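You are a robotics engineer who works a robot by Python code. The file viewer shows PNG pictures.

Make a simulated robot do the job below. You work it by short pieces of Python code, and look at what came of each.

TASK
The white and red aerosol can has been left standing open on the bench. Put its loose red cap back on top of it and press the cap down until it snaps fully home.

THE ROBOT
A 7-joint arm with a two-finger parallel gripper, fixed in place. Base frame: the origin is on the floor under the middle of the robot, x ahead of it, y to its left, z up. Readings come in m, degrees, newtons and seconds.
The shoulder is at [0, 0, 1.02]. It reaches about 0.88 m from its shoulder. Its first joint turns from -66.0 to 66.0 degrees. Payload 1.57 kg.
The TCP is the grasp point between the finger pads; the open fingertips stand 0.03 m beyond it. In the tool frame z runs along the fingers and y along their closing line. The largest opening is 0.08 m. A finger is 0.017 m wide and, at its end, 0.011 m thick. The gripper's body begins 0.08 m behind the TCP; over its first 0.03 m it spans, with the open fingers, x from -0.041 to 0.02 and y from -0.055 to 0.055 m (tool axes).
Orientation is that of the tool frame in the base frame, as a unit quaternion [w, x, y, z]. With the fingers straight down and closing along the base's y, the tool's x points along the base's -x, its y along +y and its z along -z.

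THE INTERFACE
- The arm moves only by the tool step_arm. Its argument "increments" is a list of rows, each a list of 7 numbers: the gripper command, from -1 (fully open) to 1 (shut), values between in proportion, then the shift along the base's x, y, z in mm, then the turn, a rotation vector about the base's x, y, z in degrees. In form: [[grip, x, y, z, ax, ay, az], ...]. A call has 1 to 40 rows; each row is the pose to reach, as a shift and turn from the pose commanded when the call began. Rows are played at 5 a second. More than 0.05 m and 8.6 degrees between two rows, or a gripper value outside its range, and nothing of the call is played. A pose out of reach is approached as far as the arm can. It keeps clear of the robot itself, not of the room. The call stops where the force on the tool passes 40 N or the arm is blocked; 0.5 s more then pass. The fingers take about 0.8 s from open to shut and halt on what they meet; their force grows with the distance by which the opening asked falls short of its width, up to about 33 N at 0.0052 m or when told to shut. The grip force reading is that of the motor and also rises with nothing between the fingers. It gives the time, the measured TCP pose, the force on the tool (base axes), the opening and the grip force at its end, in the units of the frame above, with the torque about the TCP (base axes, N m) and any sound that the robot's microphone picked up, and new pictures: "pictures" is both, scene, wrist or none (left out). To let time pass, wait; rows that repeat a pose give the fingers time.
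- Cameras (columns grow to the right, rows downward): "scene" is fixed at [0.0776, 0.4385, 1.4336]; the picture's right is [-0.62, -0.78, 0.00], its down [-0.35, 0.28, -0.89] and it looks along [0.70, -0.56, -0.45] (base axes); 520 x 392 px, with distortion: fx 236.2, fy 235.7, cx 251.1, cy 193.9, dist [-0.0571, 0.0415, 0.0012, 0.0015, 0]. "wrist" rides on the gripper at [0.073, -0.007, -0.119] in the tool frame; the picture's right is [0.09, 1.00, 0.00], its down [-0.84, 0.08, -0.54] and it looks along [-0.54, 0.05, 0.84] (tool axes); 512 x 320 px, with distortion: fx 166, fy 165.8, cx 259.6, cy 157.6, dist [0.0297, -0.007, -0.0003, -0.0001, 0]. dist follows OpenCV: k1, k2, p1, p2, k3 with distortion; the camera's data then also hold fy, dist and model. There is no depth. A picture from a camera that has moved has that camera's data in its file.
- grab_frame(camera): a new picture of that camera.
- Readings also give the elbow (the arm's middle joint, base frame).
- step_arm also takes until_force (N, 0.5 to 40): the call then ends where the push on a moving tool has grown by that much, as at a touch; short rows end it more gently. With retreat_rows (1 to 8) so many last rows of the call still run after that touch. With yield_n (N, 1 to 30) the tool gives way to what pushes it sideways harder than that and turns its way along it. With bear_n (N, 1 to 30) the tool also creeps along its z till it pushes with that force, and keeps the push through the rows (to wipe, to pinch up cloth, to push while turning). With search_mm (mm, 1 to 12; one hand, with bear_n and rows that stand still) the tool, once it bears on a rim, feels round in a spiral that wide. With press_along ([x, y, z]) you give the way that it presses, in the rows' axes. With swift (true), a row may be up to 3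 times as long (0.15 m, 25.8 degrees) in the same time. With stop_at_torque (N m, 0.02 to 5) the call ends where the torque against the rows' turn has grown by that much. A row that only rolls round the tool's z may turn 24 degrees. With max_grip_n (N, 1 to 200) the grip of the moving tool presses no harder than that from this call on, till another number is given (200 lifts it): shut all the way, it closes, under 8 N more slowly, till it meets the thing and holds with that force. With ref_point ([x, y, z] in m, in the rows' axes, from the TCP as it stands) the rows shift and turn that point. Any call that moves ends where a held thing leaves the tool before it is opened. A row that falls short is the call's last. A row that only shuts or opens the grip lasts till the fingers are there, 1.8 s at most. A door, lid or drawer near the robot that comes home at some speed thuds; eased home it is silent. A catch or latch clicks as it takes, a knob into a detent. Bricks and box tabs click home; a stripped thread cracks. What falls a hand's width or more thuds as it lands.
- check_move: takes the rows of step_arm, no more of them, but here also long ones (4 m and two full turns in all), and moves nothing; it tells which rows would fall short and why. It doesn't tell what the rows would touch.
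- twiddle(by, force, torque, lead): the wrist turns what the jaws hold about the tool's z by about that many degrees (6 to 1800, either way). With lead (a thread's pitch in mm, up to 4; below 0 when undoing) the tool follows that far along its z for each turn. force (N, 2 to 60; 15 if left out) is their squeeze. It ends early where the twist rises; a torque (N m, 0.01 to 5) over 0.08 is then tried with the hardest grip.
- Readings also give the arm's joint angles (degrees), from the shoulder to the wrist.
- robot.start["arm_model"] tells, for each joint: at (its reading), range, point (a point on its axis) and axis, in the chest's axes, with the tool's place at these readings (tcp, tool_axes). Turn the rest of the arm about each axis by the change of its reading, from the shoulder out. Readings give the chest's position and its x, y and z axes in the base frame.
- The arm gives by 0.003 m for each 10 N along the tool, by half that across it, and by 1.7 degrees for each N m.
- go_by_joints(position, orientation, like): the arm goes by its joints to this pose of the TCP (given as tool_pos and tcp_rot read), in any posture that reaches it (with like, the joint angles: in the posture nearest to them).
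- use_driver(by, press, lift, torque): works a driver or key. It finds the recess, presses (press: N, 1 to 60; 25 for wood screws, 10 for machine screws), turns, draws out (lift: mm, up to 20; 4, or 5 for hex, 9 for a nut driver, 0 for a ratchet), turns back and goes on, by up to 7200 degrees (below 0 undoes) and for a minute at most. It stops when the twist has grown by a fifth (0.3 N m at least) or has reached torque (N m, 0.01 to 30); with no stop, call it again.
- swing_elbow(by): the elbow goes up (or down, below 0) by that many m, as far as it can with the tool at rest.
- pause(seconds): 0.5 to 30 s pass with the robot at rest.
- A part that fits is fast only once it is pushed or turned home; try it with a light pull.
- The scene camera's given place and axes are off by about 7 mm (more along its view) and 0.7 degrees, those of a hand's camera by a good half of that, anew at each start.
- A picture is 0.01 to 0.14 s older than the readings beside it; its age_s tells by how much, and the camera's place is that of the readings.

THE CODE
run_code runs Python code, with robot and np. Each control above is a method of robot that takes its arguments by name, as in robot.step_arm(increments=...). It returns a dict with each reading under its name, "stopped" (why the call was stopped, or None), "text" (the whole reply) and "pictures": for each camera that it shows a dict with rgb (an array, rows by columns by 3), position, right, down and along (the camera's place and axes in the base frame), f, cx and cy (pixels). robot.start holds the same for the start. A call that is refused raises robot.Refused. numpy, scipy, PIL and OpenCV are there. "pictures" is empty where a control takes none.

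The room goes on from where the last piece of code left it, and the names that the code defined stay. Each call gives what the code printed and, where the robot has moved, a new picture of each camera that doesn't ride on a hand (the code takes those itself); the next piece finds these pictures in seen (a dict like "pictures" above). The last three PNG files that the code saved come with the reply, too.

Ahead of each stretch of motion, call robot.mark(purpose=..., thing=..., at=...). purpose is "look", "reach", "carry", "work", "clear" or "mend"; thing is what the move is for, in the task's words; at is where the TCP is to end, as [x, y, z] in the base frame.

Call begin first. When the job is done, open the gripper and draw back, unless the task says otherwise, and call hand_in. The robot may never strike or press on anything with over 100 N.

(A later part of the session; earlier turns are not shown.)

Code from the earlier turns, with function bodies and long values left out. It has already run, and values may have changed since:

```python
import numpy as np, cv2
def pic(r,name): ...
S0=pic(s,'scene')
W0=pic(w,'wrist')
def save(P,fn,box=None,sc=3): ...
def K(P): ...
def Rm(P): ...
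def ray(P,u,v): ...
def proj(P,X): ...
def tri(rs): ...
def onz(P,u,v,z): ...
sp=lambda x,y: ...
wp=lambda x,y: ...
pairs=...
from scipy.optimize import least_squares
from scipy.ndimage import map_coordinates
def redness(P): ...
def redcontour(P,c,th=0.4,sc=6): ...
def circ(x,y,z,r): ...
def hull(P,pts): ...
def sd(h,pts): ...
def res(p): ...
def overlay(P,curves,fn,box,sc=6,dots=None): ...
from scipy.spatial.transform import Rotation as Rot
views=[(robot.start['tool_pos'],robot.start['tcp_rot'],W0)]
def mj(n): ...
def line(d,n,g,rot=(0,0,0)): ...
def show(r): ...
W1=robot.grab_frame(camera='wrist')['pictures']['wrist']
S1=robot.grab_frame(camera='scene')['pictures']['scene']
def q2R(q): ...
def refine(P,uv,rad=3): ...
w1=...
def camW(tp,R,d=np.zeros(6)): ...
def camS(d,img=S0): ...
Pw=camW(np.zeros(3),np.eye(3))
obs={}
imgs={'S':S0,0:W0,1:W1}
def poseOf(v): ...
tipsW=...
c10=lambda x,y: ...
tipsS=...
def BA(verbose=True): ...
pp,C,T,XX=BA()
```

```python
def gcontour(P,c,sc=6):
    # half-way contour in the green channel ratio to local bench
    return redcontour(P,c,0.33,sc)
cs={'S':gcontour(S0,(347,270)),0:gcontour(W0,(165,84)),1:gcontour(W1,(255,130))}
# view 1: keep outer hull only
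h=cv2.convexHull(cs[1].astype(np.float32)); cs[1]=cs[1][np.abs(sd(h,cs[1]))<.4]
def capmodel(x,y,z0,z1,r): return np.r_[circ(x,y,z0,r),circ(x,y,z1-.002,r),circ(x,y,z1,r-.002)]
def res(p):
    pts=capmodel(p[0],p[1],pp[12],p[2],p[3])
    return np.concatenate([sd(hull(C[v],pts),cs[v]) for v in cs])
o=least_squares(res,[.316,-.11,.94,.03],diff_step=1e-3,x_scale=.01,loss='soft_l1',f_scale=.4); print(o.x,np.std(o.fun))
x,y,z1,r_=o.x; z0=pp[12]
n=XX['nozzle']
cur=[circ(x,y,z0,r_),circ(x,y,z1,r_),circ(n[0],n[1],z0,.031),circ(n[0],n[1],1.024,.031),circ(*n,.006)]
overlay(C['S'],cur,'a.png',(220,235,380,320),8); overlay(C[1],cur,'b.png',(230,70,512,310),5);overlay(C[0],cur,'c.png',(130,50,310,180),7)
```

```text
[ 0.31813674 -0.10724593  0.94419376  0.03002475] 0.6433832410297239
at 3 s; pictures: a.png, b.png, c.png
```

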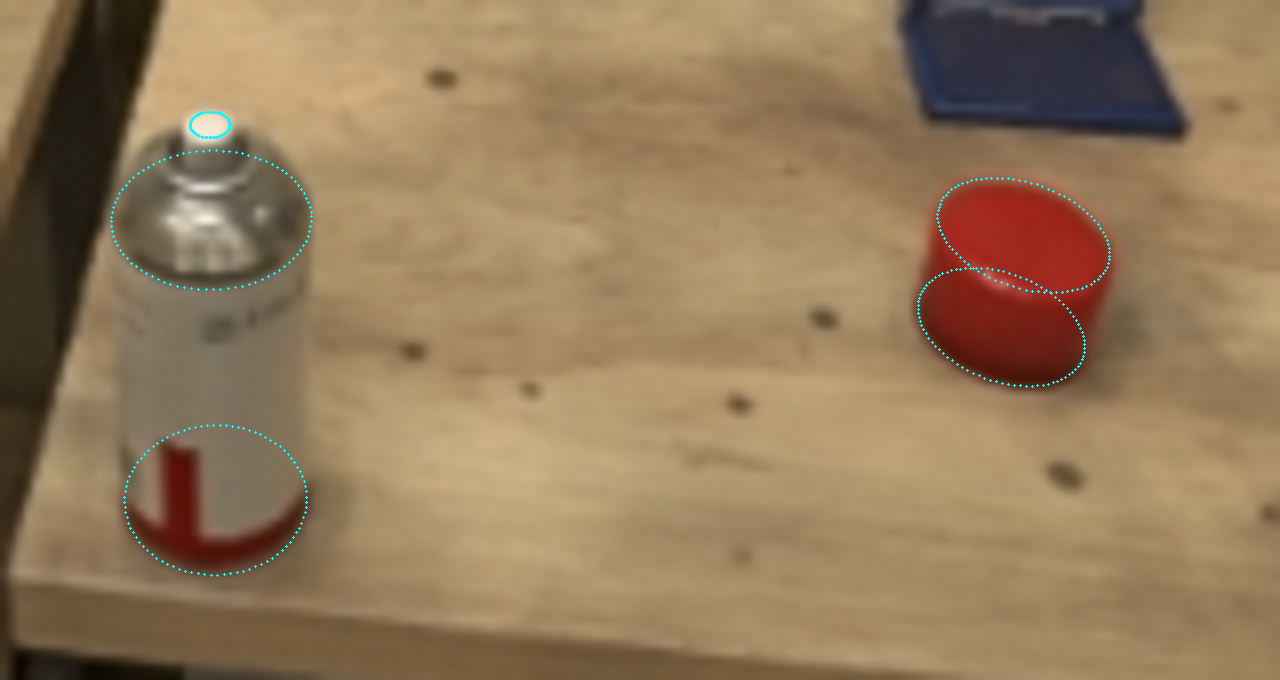

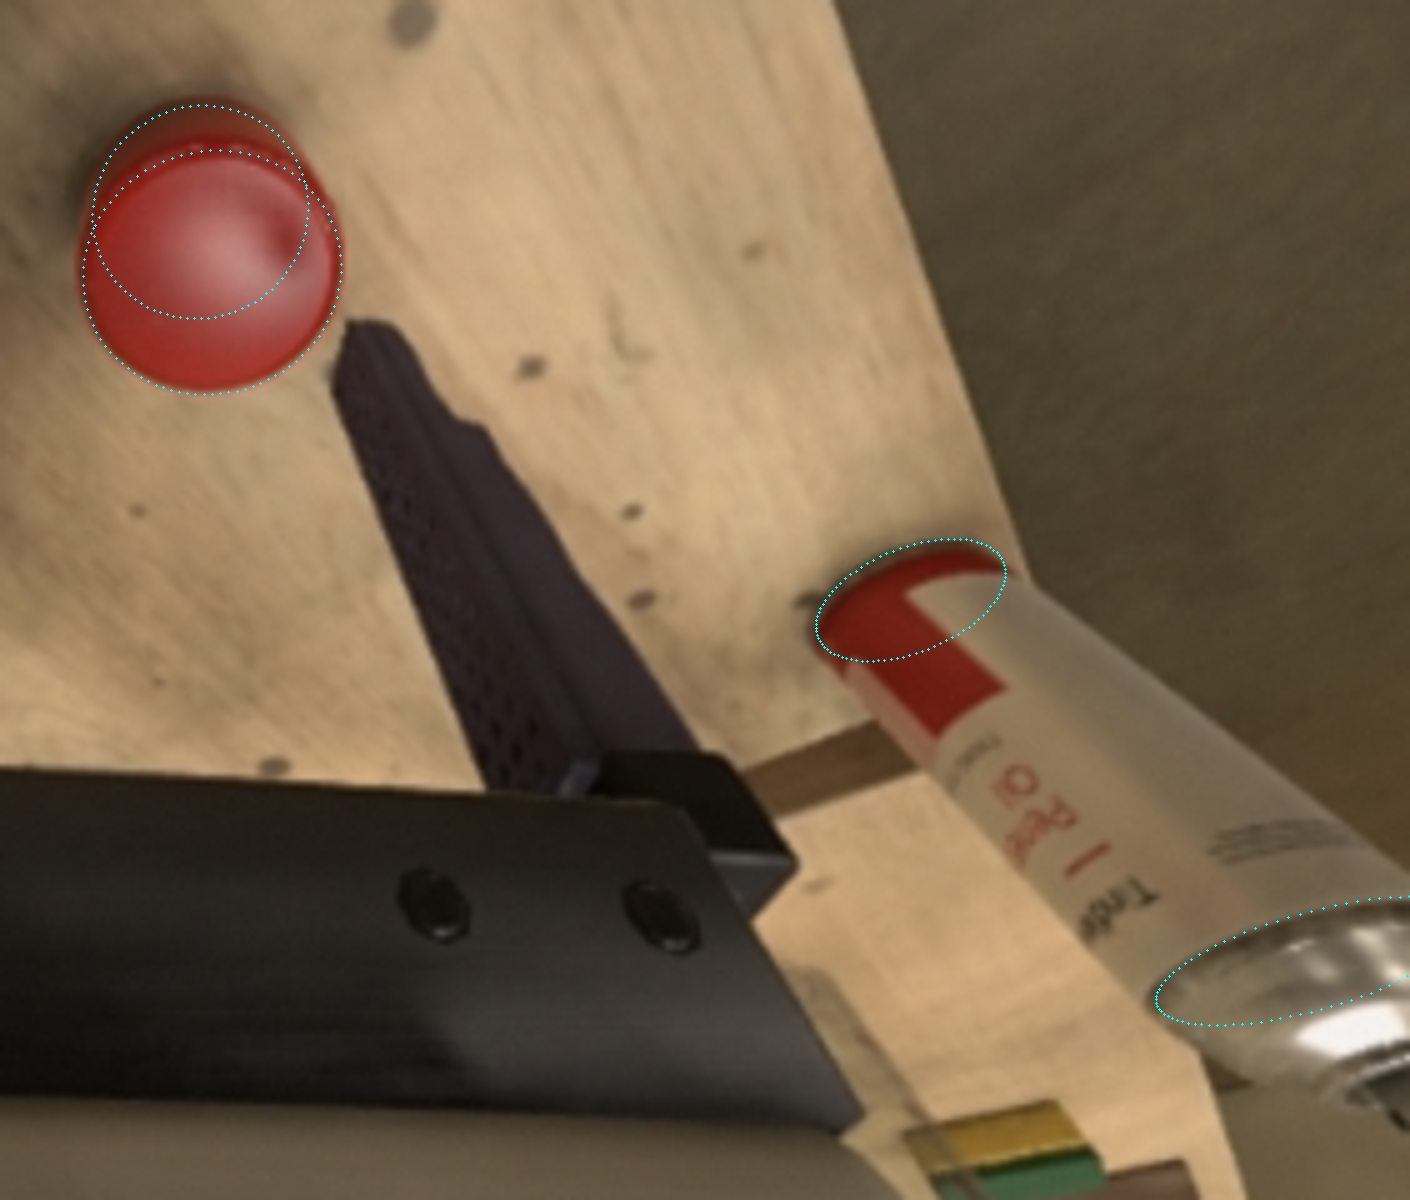

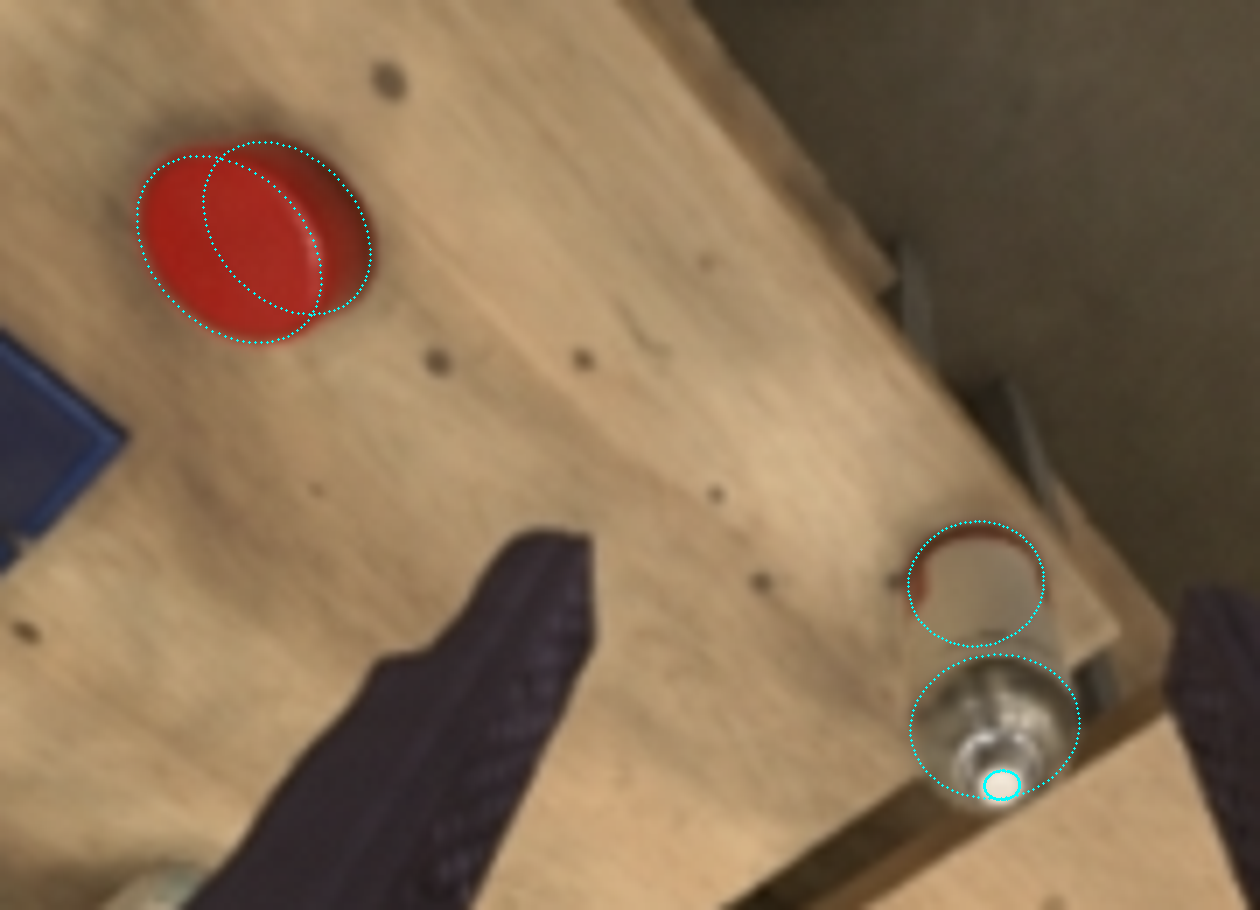

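```python
print(T[1][0])
goal=np.array([0.3169,-0.1075,0.939]); d=(goal-T[1][0])*1000
robot.mark(purpose='reach',thing='red cap',at=goal.tolist())
n=8; sz=mj(n); sy=np.r_[mj(3),np.ones(n-3)]
rows=[[-1,d[0]*a,d[1]*a,d[2]*b,0,0,0] for a,b in zip(sy,sz)]
print(np.round(rows,1))
r=robot.step_arm(increments=rows); show(r)
W2=robot.grab_frame(camera='wrist')['pictures']['wrist']; S2=robot.grab_frame(camera='scene')['pictures']['scene']
views.append((r['tool_pos'],r['tcp_rot'],W2)); imgs[2]=W2
save(W2,'b.png',None,3); save(S2,'a.png',(300,190,420,300),8)
```

```text
[ 0.31711375 -0.12510067  1.00987066]
[[ -1.   -0.1   4.6  -3.    0.    0.    0. ]
 [ -1.   -0.2  13.  -11.1   0.    0.    0. ]
 [ -1.   -0.2  17.6 -22.4   0.    0.    0. ]
 [ -1.   -0.2  17.6 -35.4   0.    0.    0. ]
 [ -1.   -0.2  17.6 -48.4   0.    0.    0. ]
 [ -1.   -0.2  17.6 -59.8   0.    0.    0. ]
 [ -1.   -0.2  17.6 -67.8   0.    0.    0. ]
 [ -1.   -0.2  17.6 -70.9   0.    0.    0. ]]
{'stopped': None, 't': 4.9, 'tool_pos': [0.3167, -0.106, 0.9384], 'tcp_rot': [-0.002, -0.001, 1.0, 0.0], 'force': [-0.3, -0.4, 0.6], 'torque': [0.03, -0.02, -0.02], 'gripper_width': 0.0801, 'grip_force': 0.1}
at 5 s; pictures: scene, b.png, a.png
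```

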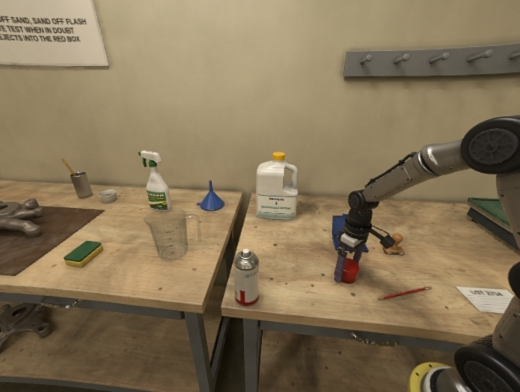

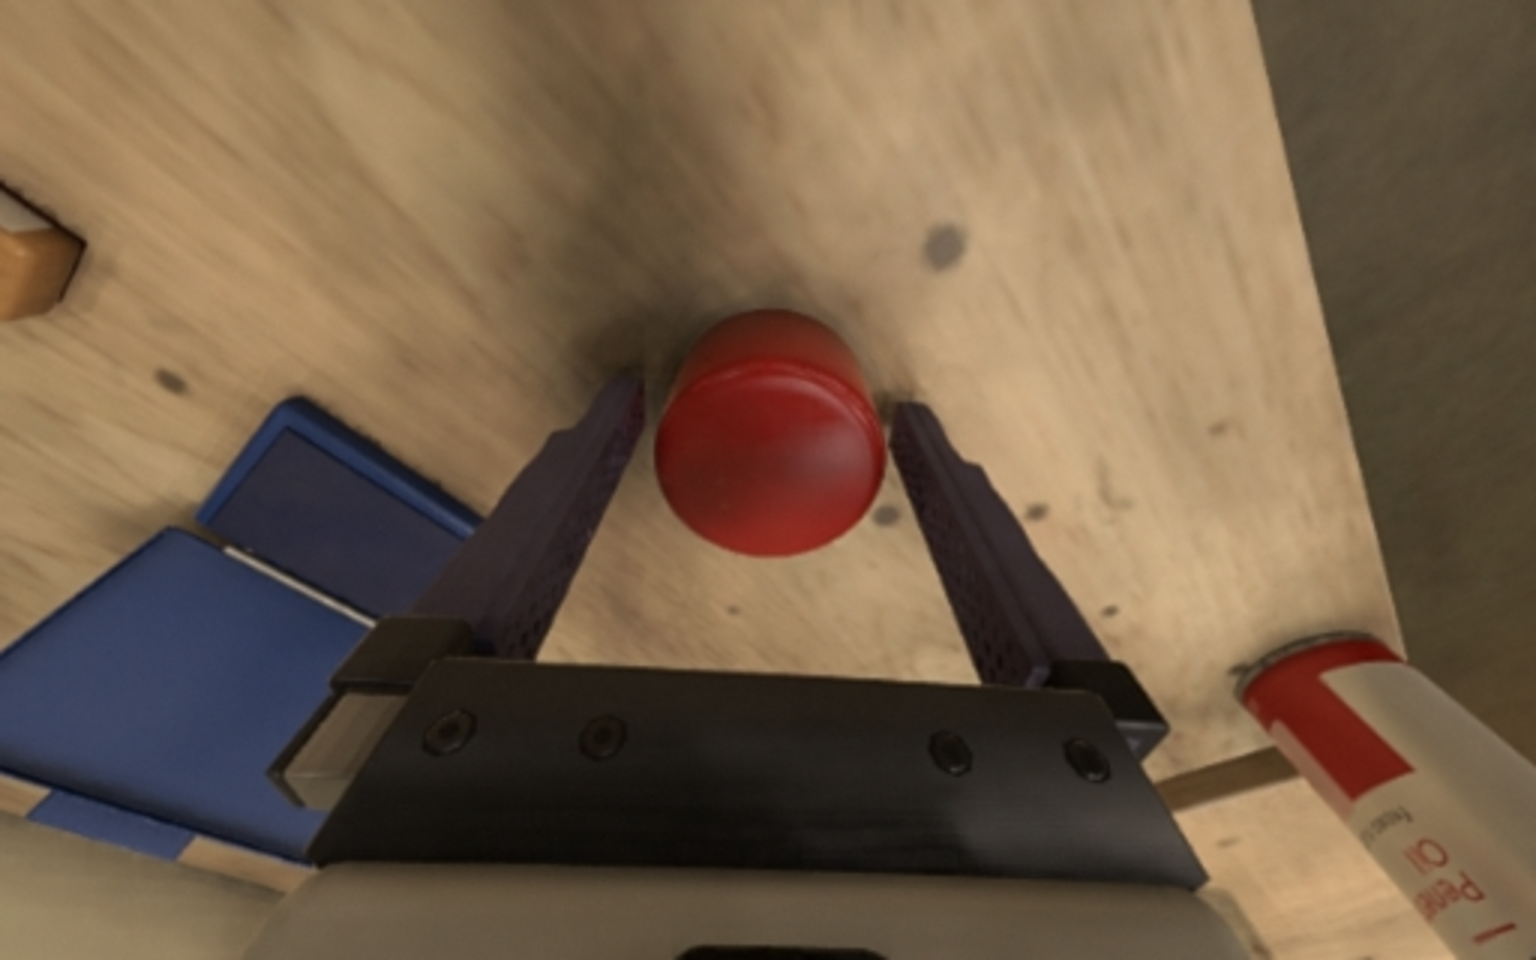

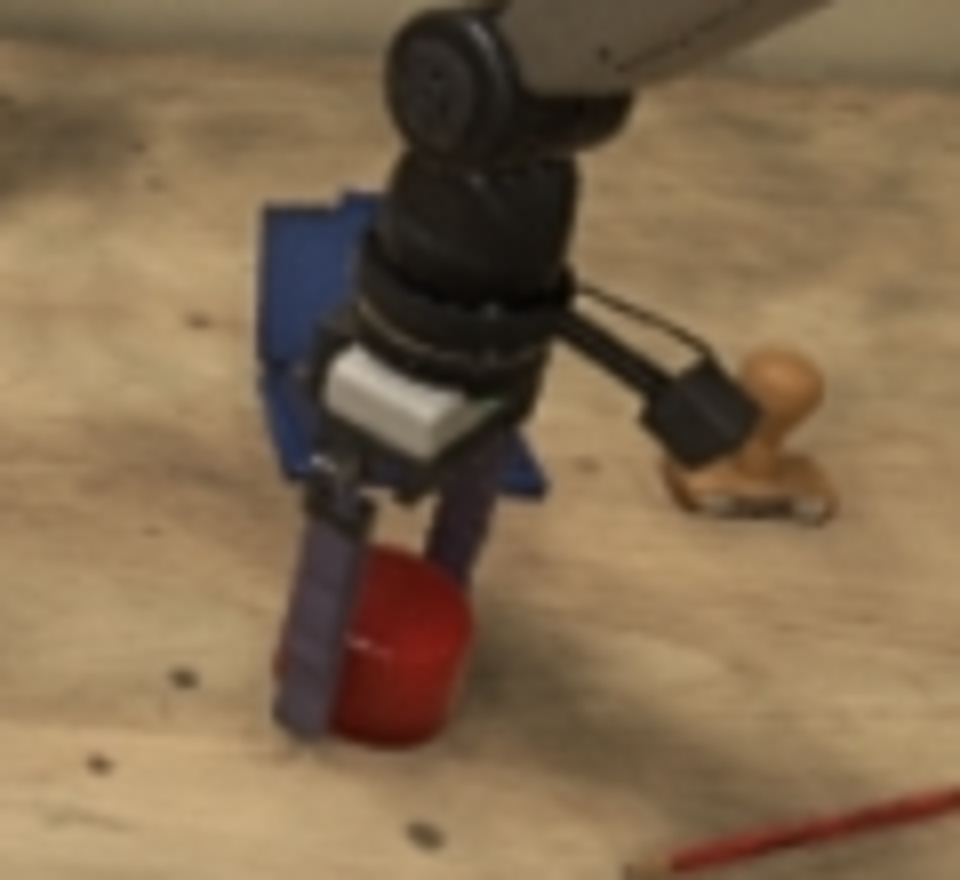

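```python
robot.mark(purpose='reach',thing='red cap',at=goal.tolist())
r=robot.step_arm(increments=[[1,0,0,0,0,0,0]]); show(r)
W3=robot.grab_frame(camera='wrist')['pictures']['wrist']
views.append((r['tool_pos'],r['tcp_rot'],W3)); imgs[3]=W3
save(W3,'b.png',(190,80,330,220),7)
# add marks to the fit
for k,uv in {'k1':(944,246),'k2':(886,516),'k3':(1037,512),'k4':(1110,610),'k6':(171,381),'k10':(1218,429),'k12':(733,610)}.items():
    n=refine(W2,wp(*uv),11 if k=='k1' else 7 if k in('k2','k6','k3') else 5); print(k,wp(*uv),n); obs[k][2]=n
    if k!='k2': obs[k][3]=refine(W3,n,11 if k=='k1' else 7 if k in('k2','k6','k3') else 5)
pp,C,T,XX=BA()
```

```text
{'stopped': None, 't': 6.0, 'tool_pos': [0.3166, -0.106, 0.9384], 'tcp_rot': [-0.001, -0.001, 1.0, 0.0], 'force': [0.3, 0.2, 1.3], 'torque': [0.01, 0.0, -0.01], 'gripper_width': 0.0652, 'grip_force': 33.3}
k1 (314.3333333333333, 81.66666666666667) (np.float64(313.670954879345), np.float64(82.15193360224791))
k2 (295.0, 171.66666666666666) (np.float64(290.29003428428547), np.float64(167.9500608786994))
k3 (345.3333333333333, 170.33333333333334) (np.float64(338.81906703984157), np.float64(174.4040393785474))
k4 (369.6666666666667, 203.0) (np.float64(369.42589666240593), np.float64(203.44094168522437))
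k6 (56.666666666666664, 126.66666666666667) (np.float64(56.68504122844084), np.float64(126.90156640708003))
k10 (405.6666666666667, 142.66666666666666) (np.float64(405.6729753494647), np.float64(142.48886000708697))
k12 (244.0, 203.0) (np.float64(244.00944316523356), np.float64(202.99601575767153))
nozzle S [0.03 0.03]; nozzle 0 [0.01 0.05]; [0.44   0.1738 1.0604]
k1 S [-0.23  0.12]; k1 0 [0.09 0.18]; k1 1 [ 0.11 -0.04]; k1 2 [-0.27 -0.  ]; k1 3 [ 0.09 -0.1 ]; [ 0.2646 -0.0611  0.8987]
k2 S [ 1.4 -0.3]; k2 0 [-1.86 -0.8 ]; k2 2 [0.57 1.36]; [ 0.3603 -0.0617  0.8979]
k3 S [-0.23 -0.18]; k3 0 [-0.1   0.22]; k3 1 [-0.33  0.23]; k3 2 [ 5.41 -3.66]; k3 3 [-0.43  0.19]; [0.3562 0.0016 0.8987]
k4 S [-0.01  0.87]; k4 0 [ 0.49 -0.52]; k4 1 [0.07 0.04]; k4 2 [-0.33  0.16]; k4 3 [-0.06  0.07]; [0.4078 0.0556 0.8988]
k5 S [-0.06 -0.13]; k5 0 [-0.04 -0.02]; k5 1 [ 0.03 -0.06]; [0.4481 0.0764 0.8986]
pencil S [-0.5  -0.22]; pencil 0 [0.22 0.49]; pencil 1 [-0.13 -0.43]; [ 0.2133 -0.0952  0.9029]
pad S [-0.25  0.41]; pad 0 [-0.32 -0.41]; pad 1 [0.05 0.27]; [ 0.327  -0.2572  0.9078]
pad2 S [-0.12 -0.33]; pad2 0 [ 0.06 -0.01]; pad2 1 [ 0.01 -0.16]; [ 0.4046 -0.1839  0.9046]
k6 S [ 0.09 -0.11]; k6 0 [0.16 0.2 ]; k6 1 [ 0.04 -0.01]; k6 2 [-0.09 -0.07]; k6 3 [0.02 0.  ]; [ 0.3286 -0.3007  0.8986]
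k7 S [-0.1  -0.02]; k7 0 [-0.03 -0.07]; [ 0.5035 -0.2585  0.8986]
k8 S [ 0.03 -0.01]; k8 0 [0.03 0.02]; [ 0.6898 -0.0601  0.8986]
k9 0 [-0.03  0.17]; k9 1 [ 0.02 -0.11]; [ 0.4424 -0.459   0.8986]
k10 S [-0.09  0.07]; k10 0 [ 0.07 -0.09]; k10 1 [0.07 0.06]; k10 2 [-0.21  0.03]; k10 3 [ 0.09 -0.09]; [0.314  0.0515 0.8987]
k11 S [ 0.1  -0.03]; k11 1 [0.05 0.07]; [ 0.5579 -0.0434  0.8986]
k12 0 [0.12 0.13]; k12 1 [0.08 0.03]; k12 S [-0.01  0.06]; k12 2 [-0.17 -0.02]; k12 3 [ 0.03 -0.08]; [ 0.4222 -0.1149  0.8987]
tipW [ 0.49 -0.15]
tipW [0.98 0.44]
tipW [-0.13 -0.74]
tipW [-0.9   0.42]
tipS [-0.91 -0.65]
tipS [0.25 0.34]
tipS [-0.97 -0.54]
tipS [0.77 0.85]
tipS [ 0.94 -0.39]
scene [ 0.0008  0.0024 -0.0006] [-0.16 -0.24  0.27] wrist [-0.0012  0.0025  0.002 ] [-0.46 -0.13 -0.07] z 0.8986
[[ 0.      0.0002 -0.0003  0.0002  0.0001  0.0012]
 [ 0.0002  0.0007  0.0003  0.0013 -0.0001 -0.0005]
 [-0.0001 -0.0003  0.0004 -0.001  -0.0003 -0.0002]
 [-0.0001 -0.0006 -0.0004  0.0001  0.0002 -0.0005]]
at 6 s; pictures: scene, b.png
```

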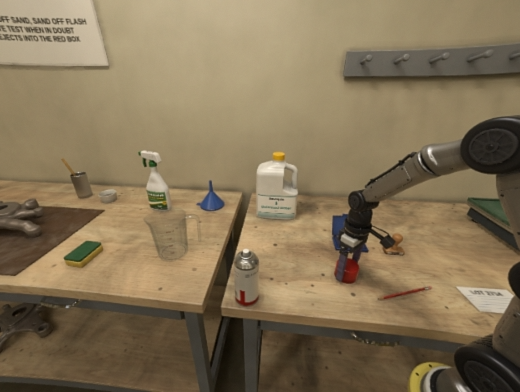

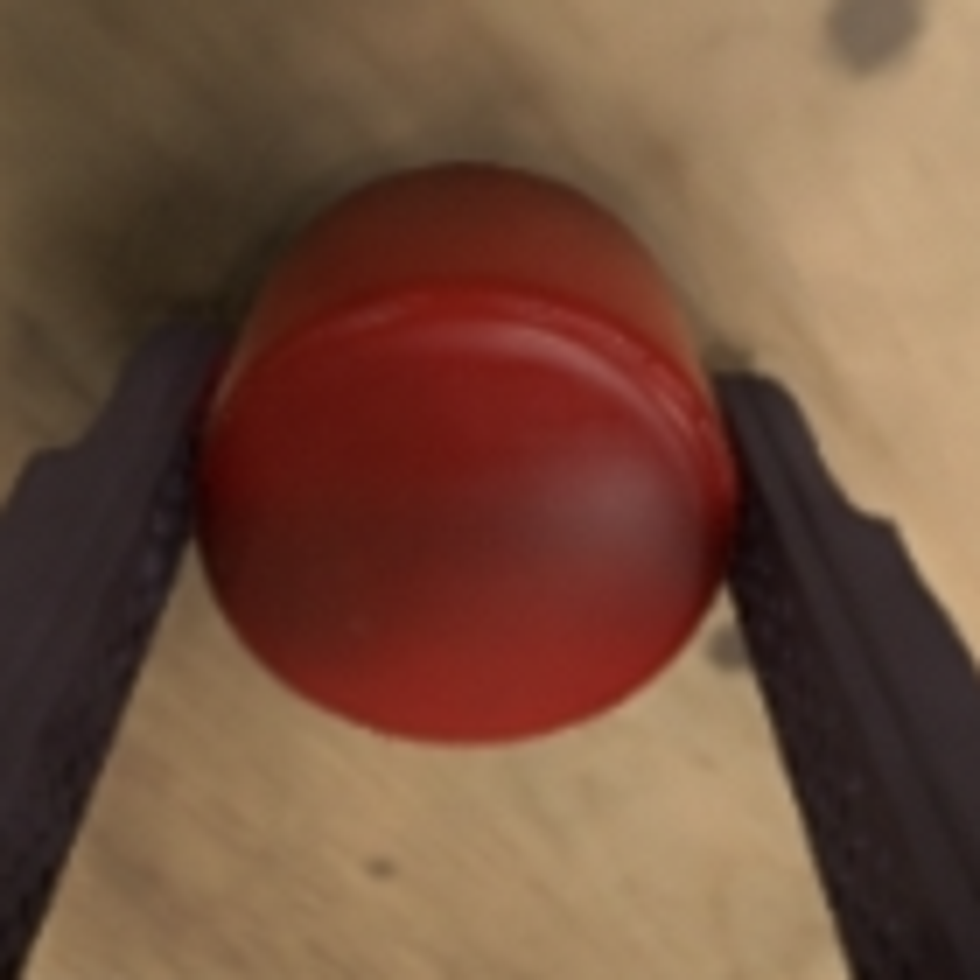

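```python
del obs['k2'][2]; del obs['k3'][2]
pp,C,T,XX=BA(False); print(XX['nozzle'],T[3][0])
P0=T[3][0]; P3=np.array([0.4402,0.1738,1.125])
P1=P0+[0,0,.17]; P2=np.array([0.405,0.095,1.185])
s=mj(15)[:,None]
path=(1-s)**3*P0+3*(1-s)**2*s*P1+3*(1-s)*s**2*P2+s**3*P3
print(np.c_[path,np.hypot(*(path[:,:2]-P3[:2]).T),np.linalg.norm(np.diff(np.r_[[P0],path],axis=0),axis=1)].round(3))
rows=[[1,*((p-P0)*1000),0,0,0] for p in path]
print(robot.check_move(increments=rows)['text'])
```

```text
scene [ 0.001   0.0021 -0.0004] [-0.12 -0.24  0.27] wrist [-0.0011  0.0022  0.0019] [-0.56 -0.13 -0.08] z 0.8991
[[ 0.      0.0001 -0.0002 -0.0002  0.0001  0.001 ]
 [ 0.0001  0.0008  0.0002  0.0013 -0.0002 -0.0003]
 [ 0.     -0.0005  0.0004 -0.0003 -0.0001 -0.0004]
 [-0.0002 -0.0004 -0.0003 -0.0001  0.0001 -0.0004]]
[0.43995087 0.17388921 1.06071003] [ 0.31696774 -0.10639056  0.93820514]
[[ 0.317 -0.106  0.945  0.306  0.006]
 [ 0.318 -0.105  0.962  0.305  0.018]
 [ 0.32  -0.1    0.988  0.299  0.026]
 [ 0.324 -0.09   1.019  0.288  0.033]
 [ 0.332 -0.071  1.051  0.268  0.038]
 [ 0.344 -0.046  1.081  0.24   0.041]
 [ 0.358 -0.014  1.107  0.205  0.044]
 [ 0.373  0.022  1.127  0.165  0.044]
 [ 0.39   0.059  1.139  0.125  0.042]
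 [ 0.405  0.093  1.145  0.088  0.038]
 [ 0.418  0.123  1.144  0.056  0.032]
 [ 0.428  0.146  1.139  0.031  0.025]
 [ 0.435  0.161  1.133  0.013  0.019]
 [ 0.439  0.171  1.127  0.003  0.012]
 [ 0.44   0.174  1.125  0.     0.004]]
every row is in reach
at 6 s; pictures: scene
```

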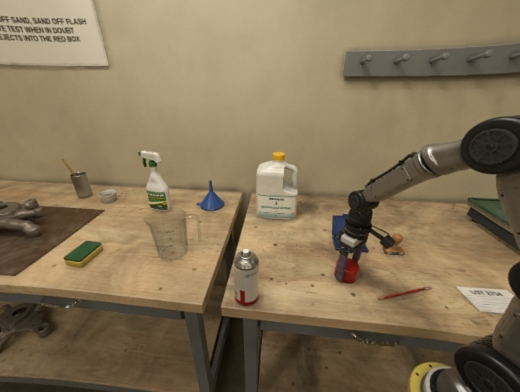

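```python
robot.mark(purpose='carry',thing='red cap',at=P3.tolist())
r=robot.step_arm(increments=rows); show(r)
W4=robot.grab_frame(camera='wrist')['pictures']['wrist']; S4=robot.grab_frame(camera='scene')['pictures']['scene']
views.append((r['tool_pos'],r['tcp_rot'],W4)); imgs[4]=W4
save(W4,'b.png',None,3); save(W4,'c.png',(190,60,330,200),7); save(S4,'a.png',(200,190,300,315),8)
```

```text
{'stopped': None, 't': 9.5, 'tool_pos': [0.4415, 0.1735, 1.126], 'tcp_rot': [-0.001, -0.001, 1.0, 0.0], 'force': [-0.8, 0.3, -1.0], 'torque': [0.0, 0.0, -0.03], 'gripper_width': 0.065, 'grip_force': 32.3}
at 9 s; pictures: scene, b.png, c.png, a.png
```

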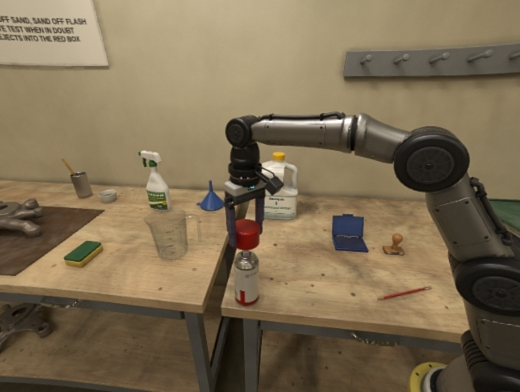

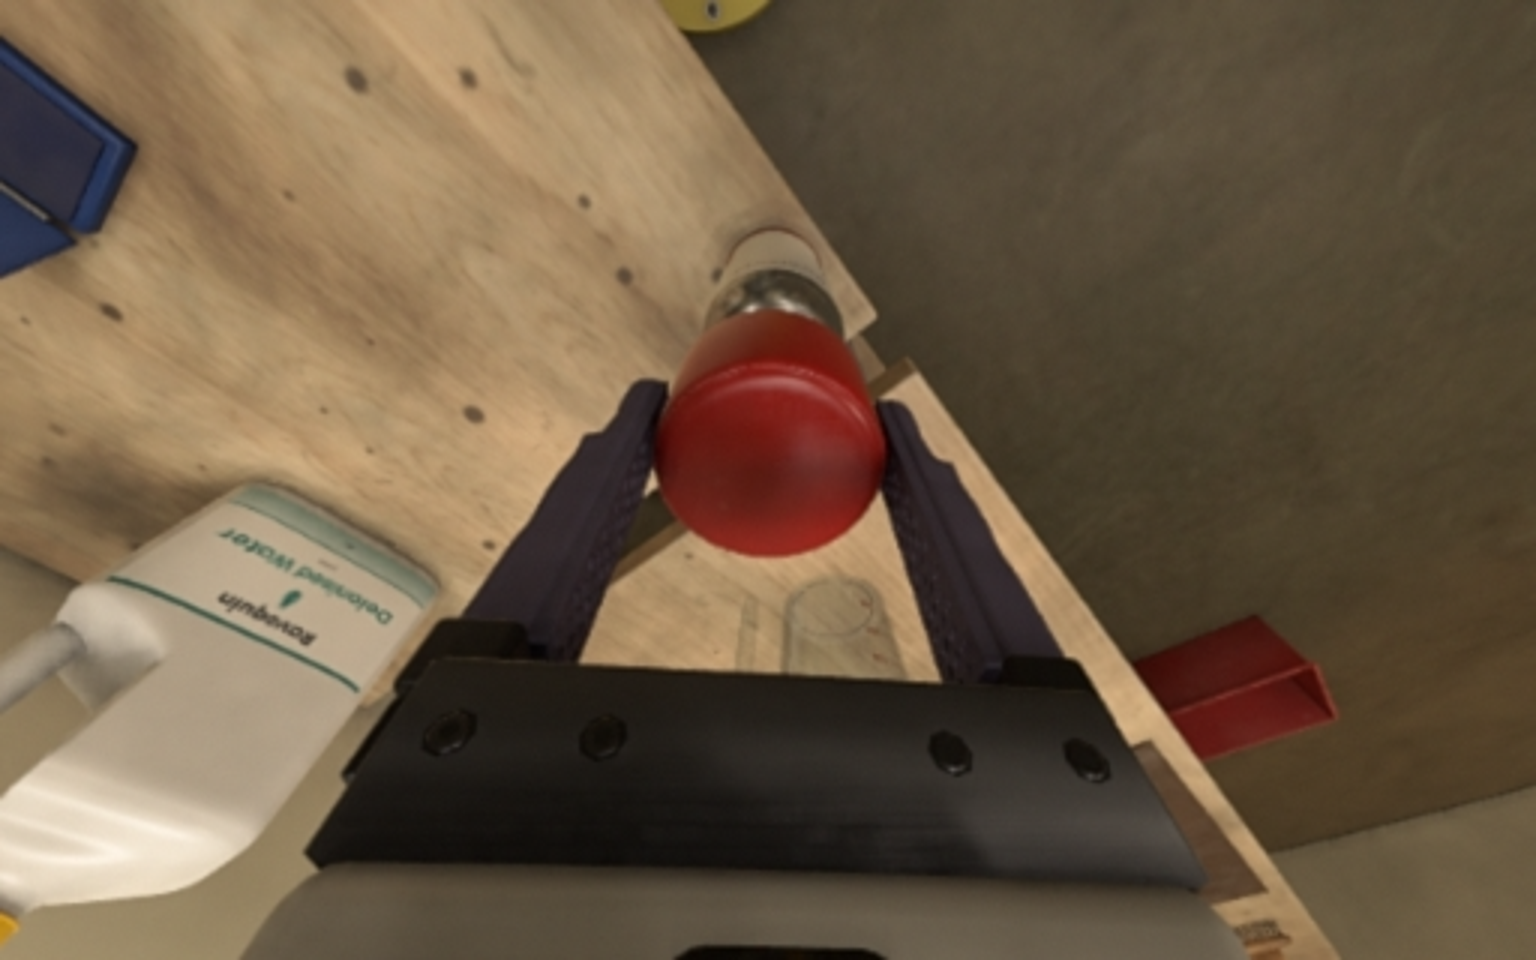

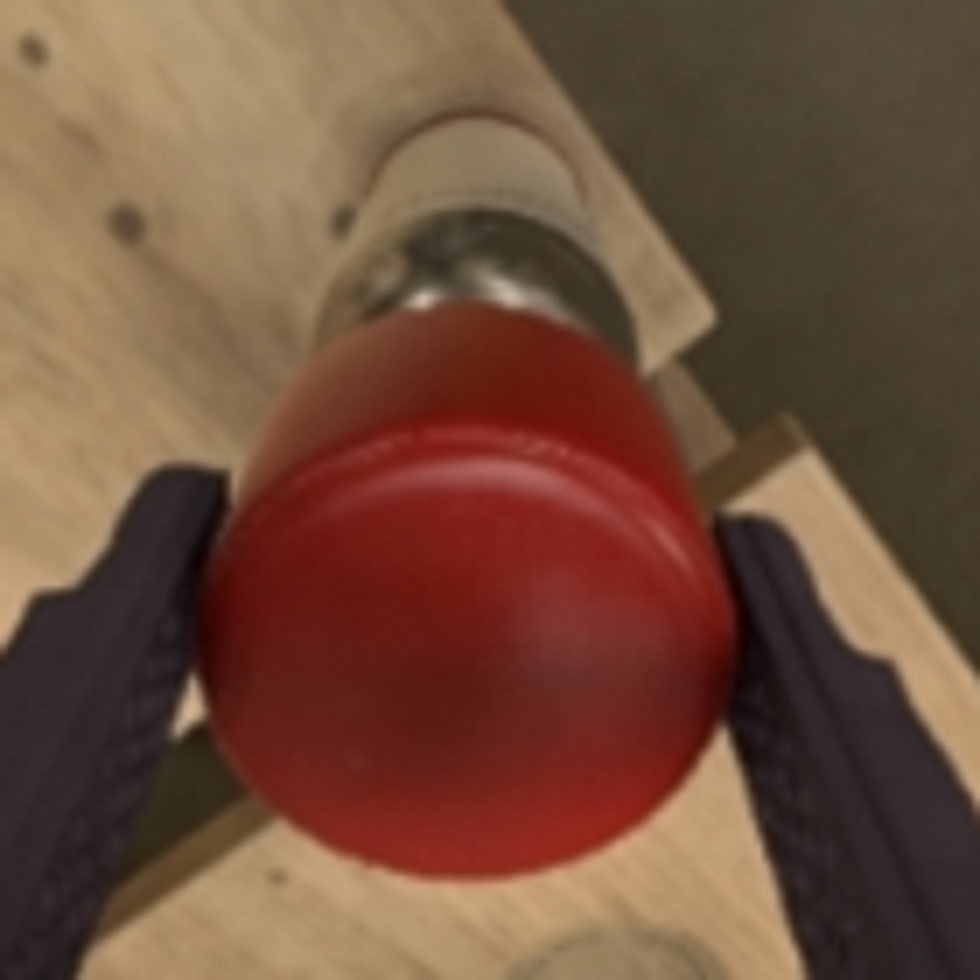

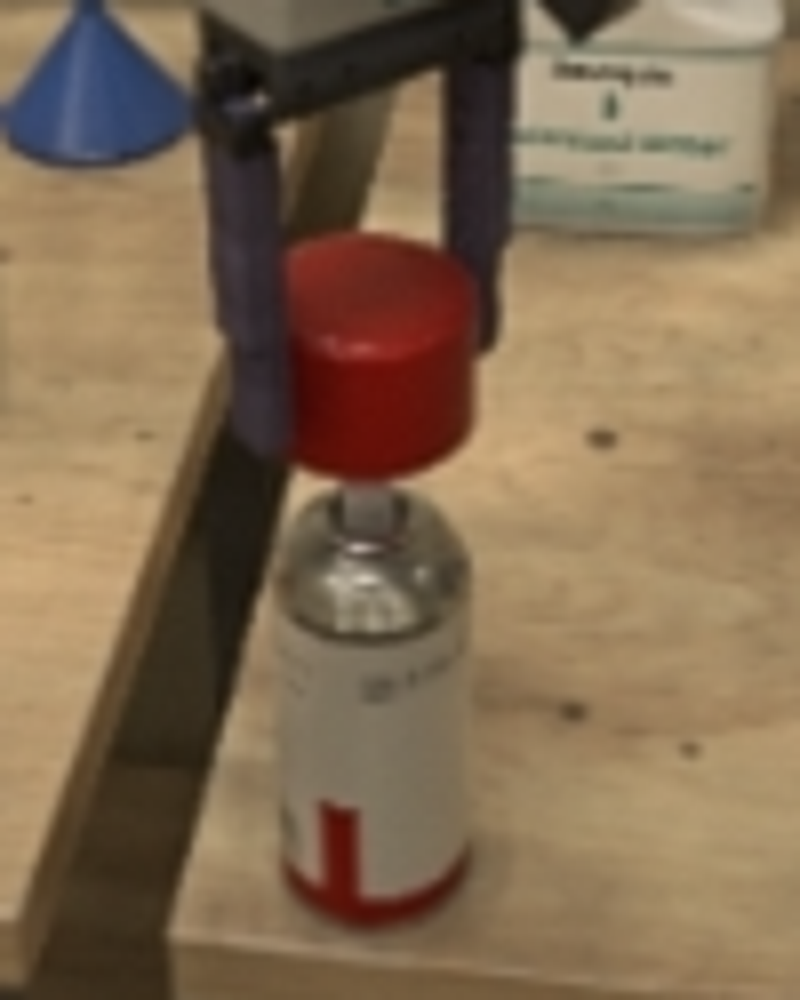

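```python
for k,uv in {'k2':(356,79),'k3':(467,78),'k4':(584,202),'k5':(625,275),'k12':(289,195),'k7':(111,312),'k11':(473,414),'k8':(489,545)}.items():
    n=refine(W4,wp(*uv),7 if k in('k2','k11','k7') else 5.5); print(k,np.round(wp(*uv),1),np.round(n,1)); obs[k][4]=n if np.hypot(*(np.array(n)-wp(*uv)))<1.2 else wp(*uv)
pp,C,T,XX=BA(False); print(XX['nozzle'],T[4][0], poseOf(4)[0])
CS4=dict(C['S']); CS4['rgb']=S4['rgb']
def edge(P,pts3,span=2.5,fn=None,sign=0):
    # nearest strong edge along the normal of a projected curve
    p=proj(P,pts3); t=np.gradient(p,axis=0); nn=np.c_[t[:,1],-t[:,0]]; nn/=np.linalg.norm(nn,axis=1)[:,None]
    img=P['rgb'].astype(float); s=np.linspace(-span,span,41); out=[]
    for a,b in zip(p,nn):
        q=a+s[:,None]*b
        pr=np.array([map_coordinates(img[...,c],[q[:,1],q[:,0]],order=3) for c in range(3)])
        g=np.linalg.norm(np.gradient(pr,axis=1),axis=0); i=g.argmax(); out.append((*q[i],g[i]/(s[1]-s[0]),i))
    return np.array(out)
nz=XX['nozzle']; t4=T[4][0]
cur=[circ(nz[0],nz[1],pp[12],.032),circ(nz[0],nz[1],1.025,.031),circ(t4[0],t4[1],t4[2]-.039,.0325),circ(t4[0],t4[1],t4[2]+.004,.0315)]
overlay(C[4],cur,'b.png',(205,65,310,195),9); overlay(CS4,cur,'a.png',(220,210,275,312),11)
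```

```text
k2 [118.3  26. ] [118.5  26.2]
k3 [155.3  25.7] [155.7  25.8]
k4 [194.3  67. ] [194.2  66.9]
k5 [208.   91.3] [207.9  91.9]
k12 [96.  64.7] [95.8 64.6]
k7 [ 36.7 103.7] [ 36.3 103.5]
k11 [157.3 137.7] [157.4 137.7]
k8 [162.7 181.3] [169.8 186.5]
scene [ 0.0002  0.0025 -0.0002] [-0.13 -0.23  0.35] wrist [-0.0012  0.0021  0.0018] [-0.54 -0.09 -0.18] z 0.8988
[[-0.      0.0004 -0.0001 -0.0001  0.      0.0009]
 [ 0.0002  0.0008  0.0002  0.0015 -0.0004 -0.0003]
 [-0.     -0.0004  0.0003 -0.0002 -0.0001 -0.0003]
 [-0.0002 -0.0004 -0.0004 -0.      0.0001 -0.0003]
 [ 0.0001 -0.0004  0.0001 -0.0005  0.0002  0.0001]]
[0.4398867  0.17436005 1.06046031] [0.44147137 0.17308416 1.12615752] [0.44141307 0.17347446 1.12608949]
at 9 s; pictures: b.png, a.png
```

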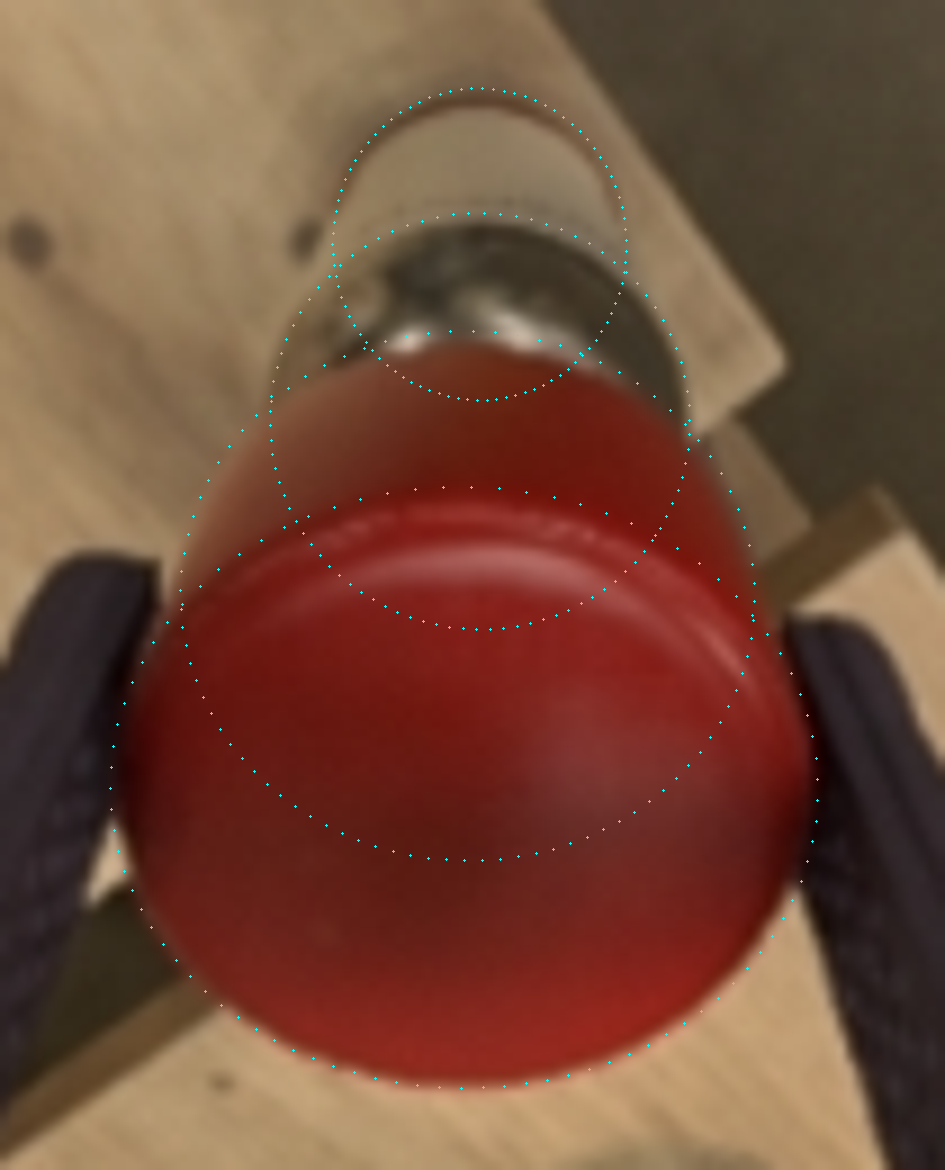

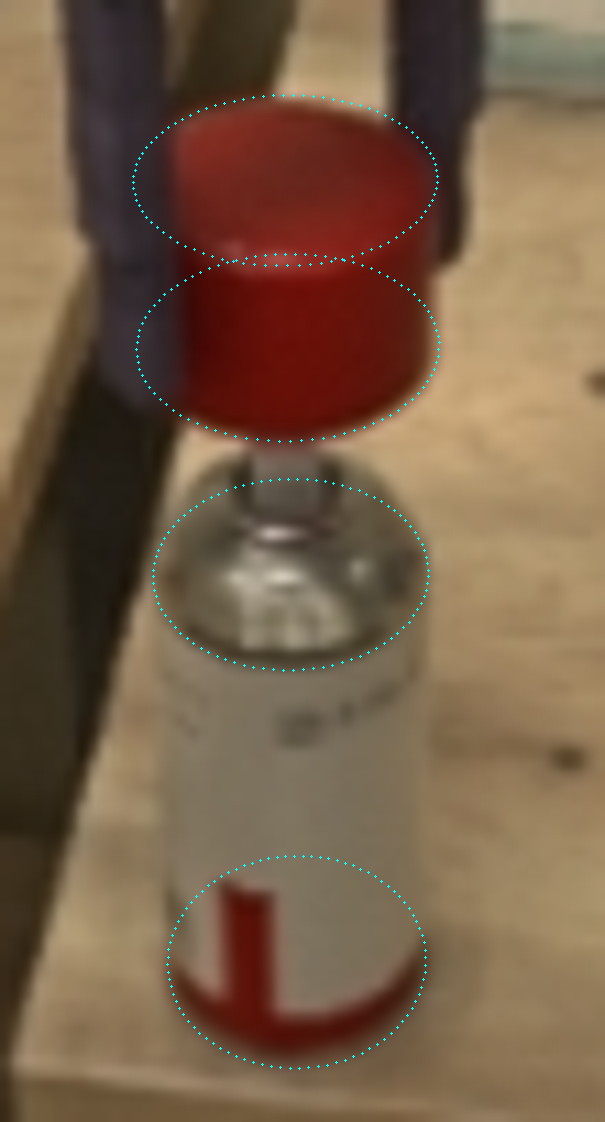

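```python
def arc(x,y,z,r,a0,a1,n=30):
    a=np.radians(np.linspace(a0,a1,n)); return np.c_[x+r*np.cos(a),y+r*np.sin(a),np.full(n,z)]
def dcurve(P,c3,pts):
    p=proj(P,c3); from scipy.spatial import cKDTree
    i=cKDTree(p).query(pts)[1]; t=np.roll(p,-1,0)[i]-np.roll(p,1,0)[i]; nn=np.c_[t[:,1],-t[:,0]]/np.linalg.norm(t,axis=1)[:,None]
    return ((pts-p[i])*nn).sum(1)
def ring(x,y,z,r): return arc(x,y,z,r,0,359.5,720)
g=[.4402,.1745,1.0265,.0303]
spec=[(C['S'],85,200),(C[0],110,265),(C[1],190,290),(C[4],105,255)]
E=[edge(P,arc(*g,a,b),2) for P,a,b in spec]
E=[e[(e[:,3]>2)&(e[:,3]<38)&(e[:,2]>8),:2] for e in E]; print([len(e) for e in E])
o=least_squares(lambda p:np.concatenate([dcurve(P,ring(*p),e) for (P,_,_),e in zip(spec,E)]),g,x_scale=.001,loss='soft_l1',f_scale=.3); can=o.x; print('can',can.round(4),np.std(o.fun))
for (P,_,_),e in zip(spec,E): print(np.mean(dcurve(P,ring(*can),e)).round(2),end=' ')
# cap: rim near arc, top far arc
gr=[t4[0],t4[1],t4[2]-.0395,.032]; gt=[t4[0],t4[1],t4[2]+.004,.0312]
C3=dict(C[4]); C3['rgb']=W3['rgb']
sr=[(C[4],115,200),(C3,110,250),(CS4,120,215)]; st=[(C[4],-60,60),(CS4,-85,10)]
Er=[edge(P,arc(*gr,a,b),2) for P,a,b in sr]; Et=[edge(P,arc(*gt,a,b),2) for P,a,b in st]
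flt=lambda e:e[(e[:,3]>2)&(e[:,3]<38)&(e[:,2]>8),:2]
Er=[flt(e) for e in Er]; Et=[flt(e) for e in Et]; print([len(e) for e in Er+Et])
def f(p):
    x,y,zr,rr,zt,rt=p
    return np.concatenate([dcurve(P,ring(x,y,zr,rr),e) for (P,_,_),e in zip(sr,Er)]+[dcurve(P,ring(x,y,zt,rt),e) for (P,_,_),e in zip(st,Et)]+[[(zr-gr[2])/.0005]])
o=least_squares(f,[*gr,gt[2],gt[3]],x_scale=.001,loss='soft_l1',f_scale=.3); cp=o.x; print('cap',cp.round(4),np.std(o.fun))
cur=[ring(*can)[::8],ring(*cp[:4])[::8],ring(cp[0],cp[1],cp[4],cp[5])[::8]]
overlay(C[4],cur,'b.png',(205,65,310,195),9,np.r_[E[3],Er[0],Er[1],Et[0]]); overlay(CS4,cur,'a.png',(220,210,275,312),11,np.r_[E[0],Er[2],Et[1]])
```

```text
[30, 30, 11, 29]
can [0.4418 0.1739 1.0266 0.032 ] 0.7706614971574369
0.25 -0.12 0.2 0.12 [28, 26, 30, 30, 30]
cap [0.4438 0.1731 1.0863 0.0334 1.1287 0.0305] 0.3720684246785135
at 9 s; pictures: b.png, a.png
```

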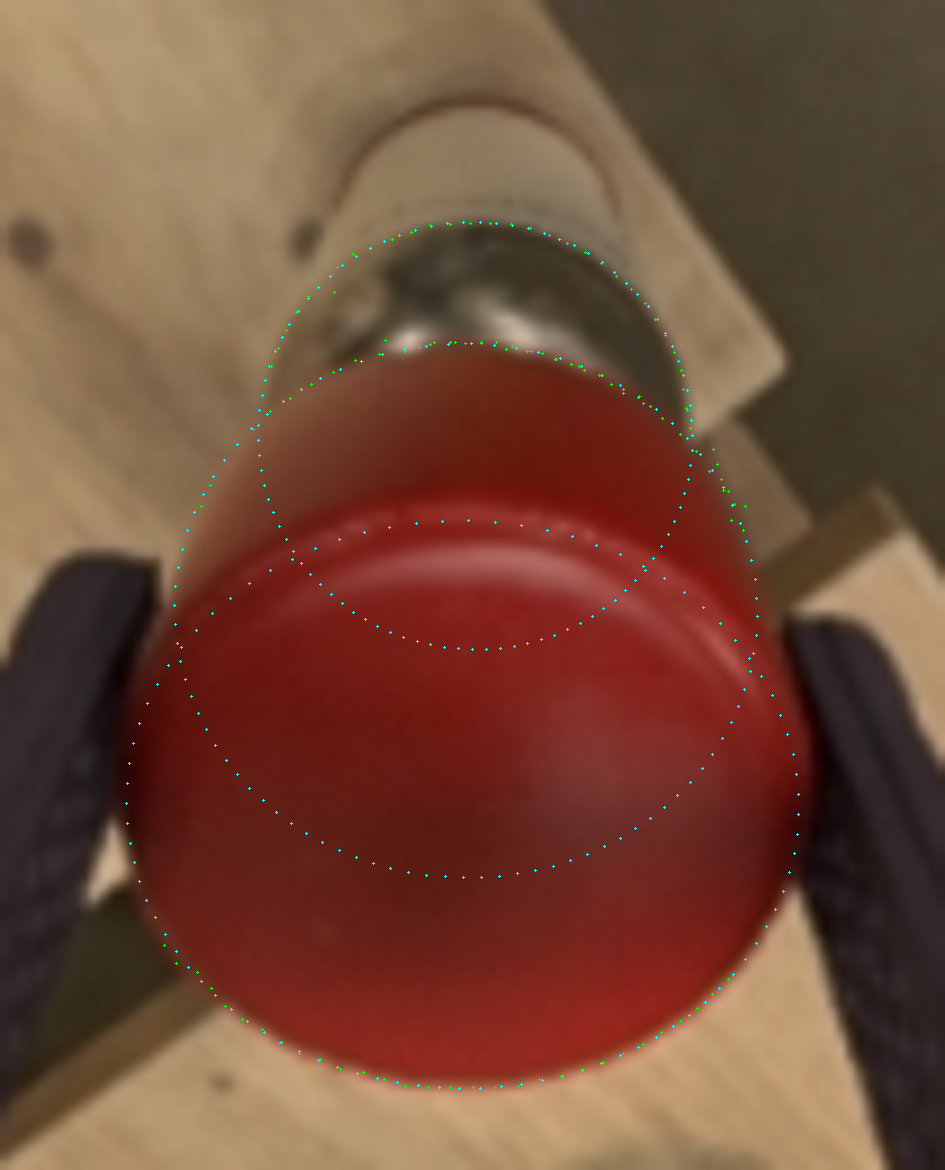

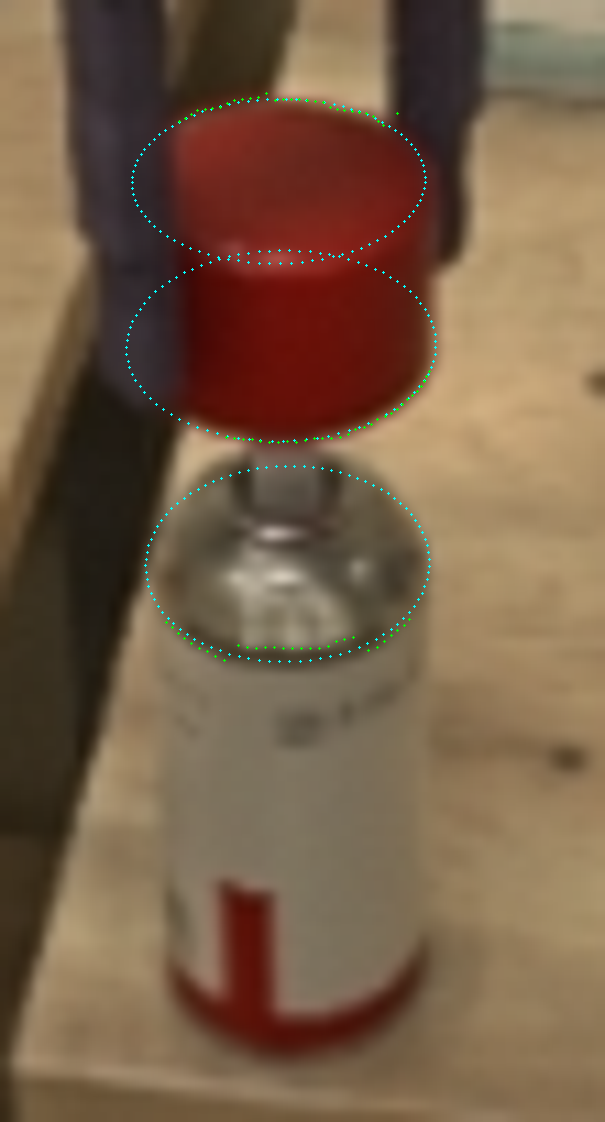

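```python
robot.mark(purpose='carry',thing='red cap',at=[0.4395,0.1741,1.066])
zs=[-5,-14,-25,-35,-43,-49,-53,-56,-58,-60,-62,-64,-66,-68,-70]
rows=[[1,-2*min(1,(i+1)/3),1*min(1,(i+1)/3),z,0,0,0] for i,z in enumerate(zs)]
r=robot.step_arm(increments=rows,until_force=4); print(r['text'])
W5=robot.grab_frame(camera='wrist')['pictures']['wrist']; S5=robot.grab_frame(camera='scene')['pictures']['scene']
save(W5,'c.png',(190,60,330,200),7); save(S5,'a.png',(200,190,300,315),8)
```

```text
t: 12.9
tool_pos: [0.4391, 0.1765, 1.0704]
tcp_rot: [0.003, 0.0, 1.0, -0.001]
force: [0.2, -1.0, 0.4]
torque: [-0.06, 0.01, 0.01]
gripper_width: 0.065
grip_force: 32.4
joint angles: [-21.9, 20.5, 10.5, 73.7, -0.2, 75.2, 21.9]
elbow: [0.1677, 0.0677, 1.34]
joints allow a turn about the tool's z of: [150.0, -190.0]
chest position: [0.0006, 0.0003, 1.0207]
chest axes: [[1.0, 0.0, 0.0], [0.0, 1.0, 0.0], [0.0, 0.0, 1.0]]
stopped in row 11: the force on the tool changed by as much as was asked; the commanded pose now lies on the row's line, as far along as the tool got
at 13 s; pictures: scene, c.png, a.png
```

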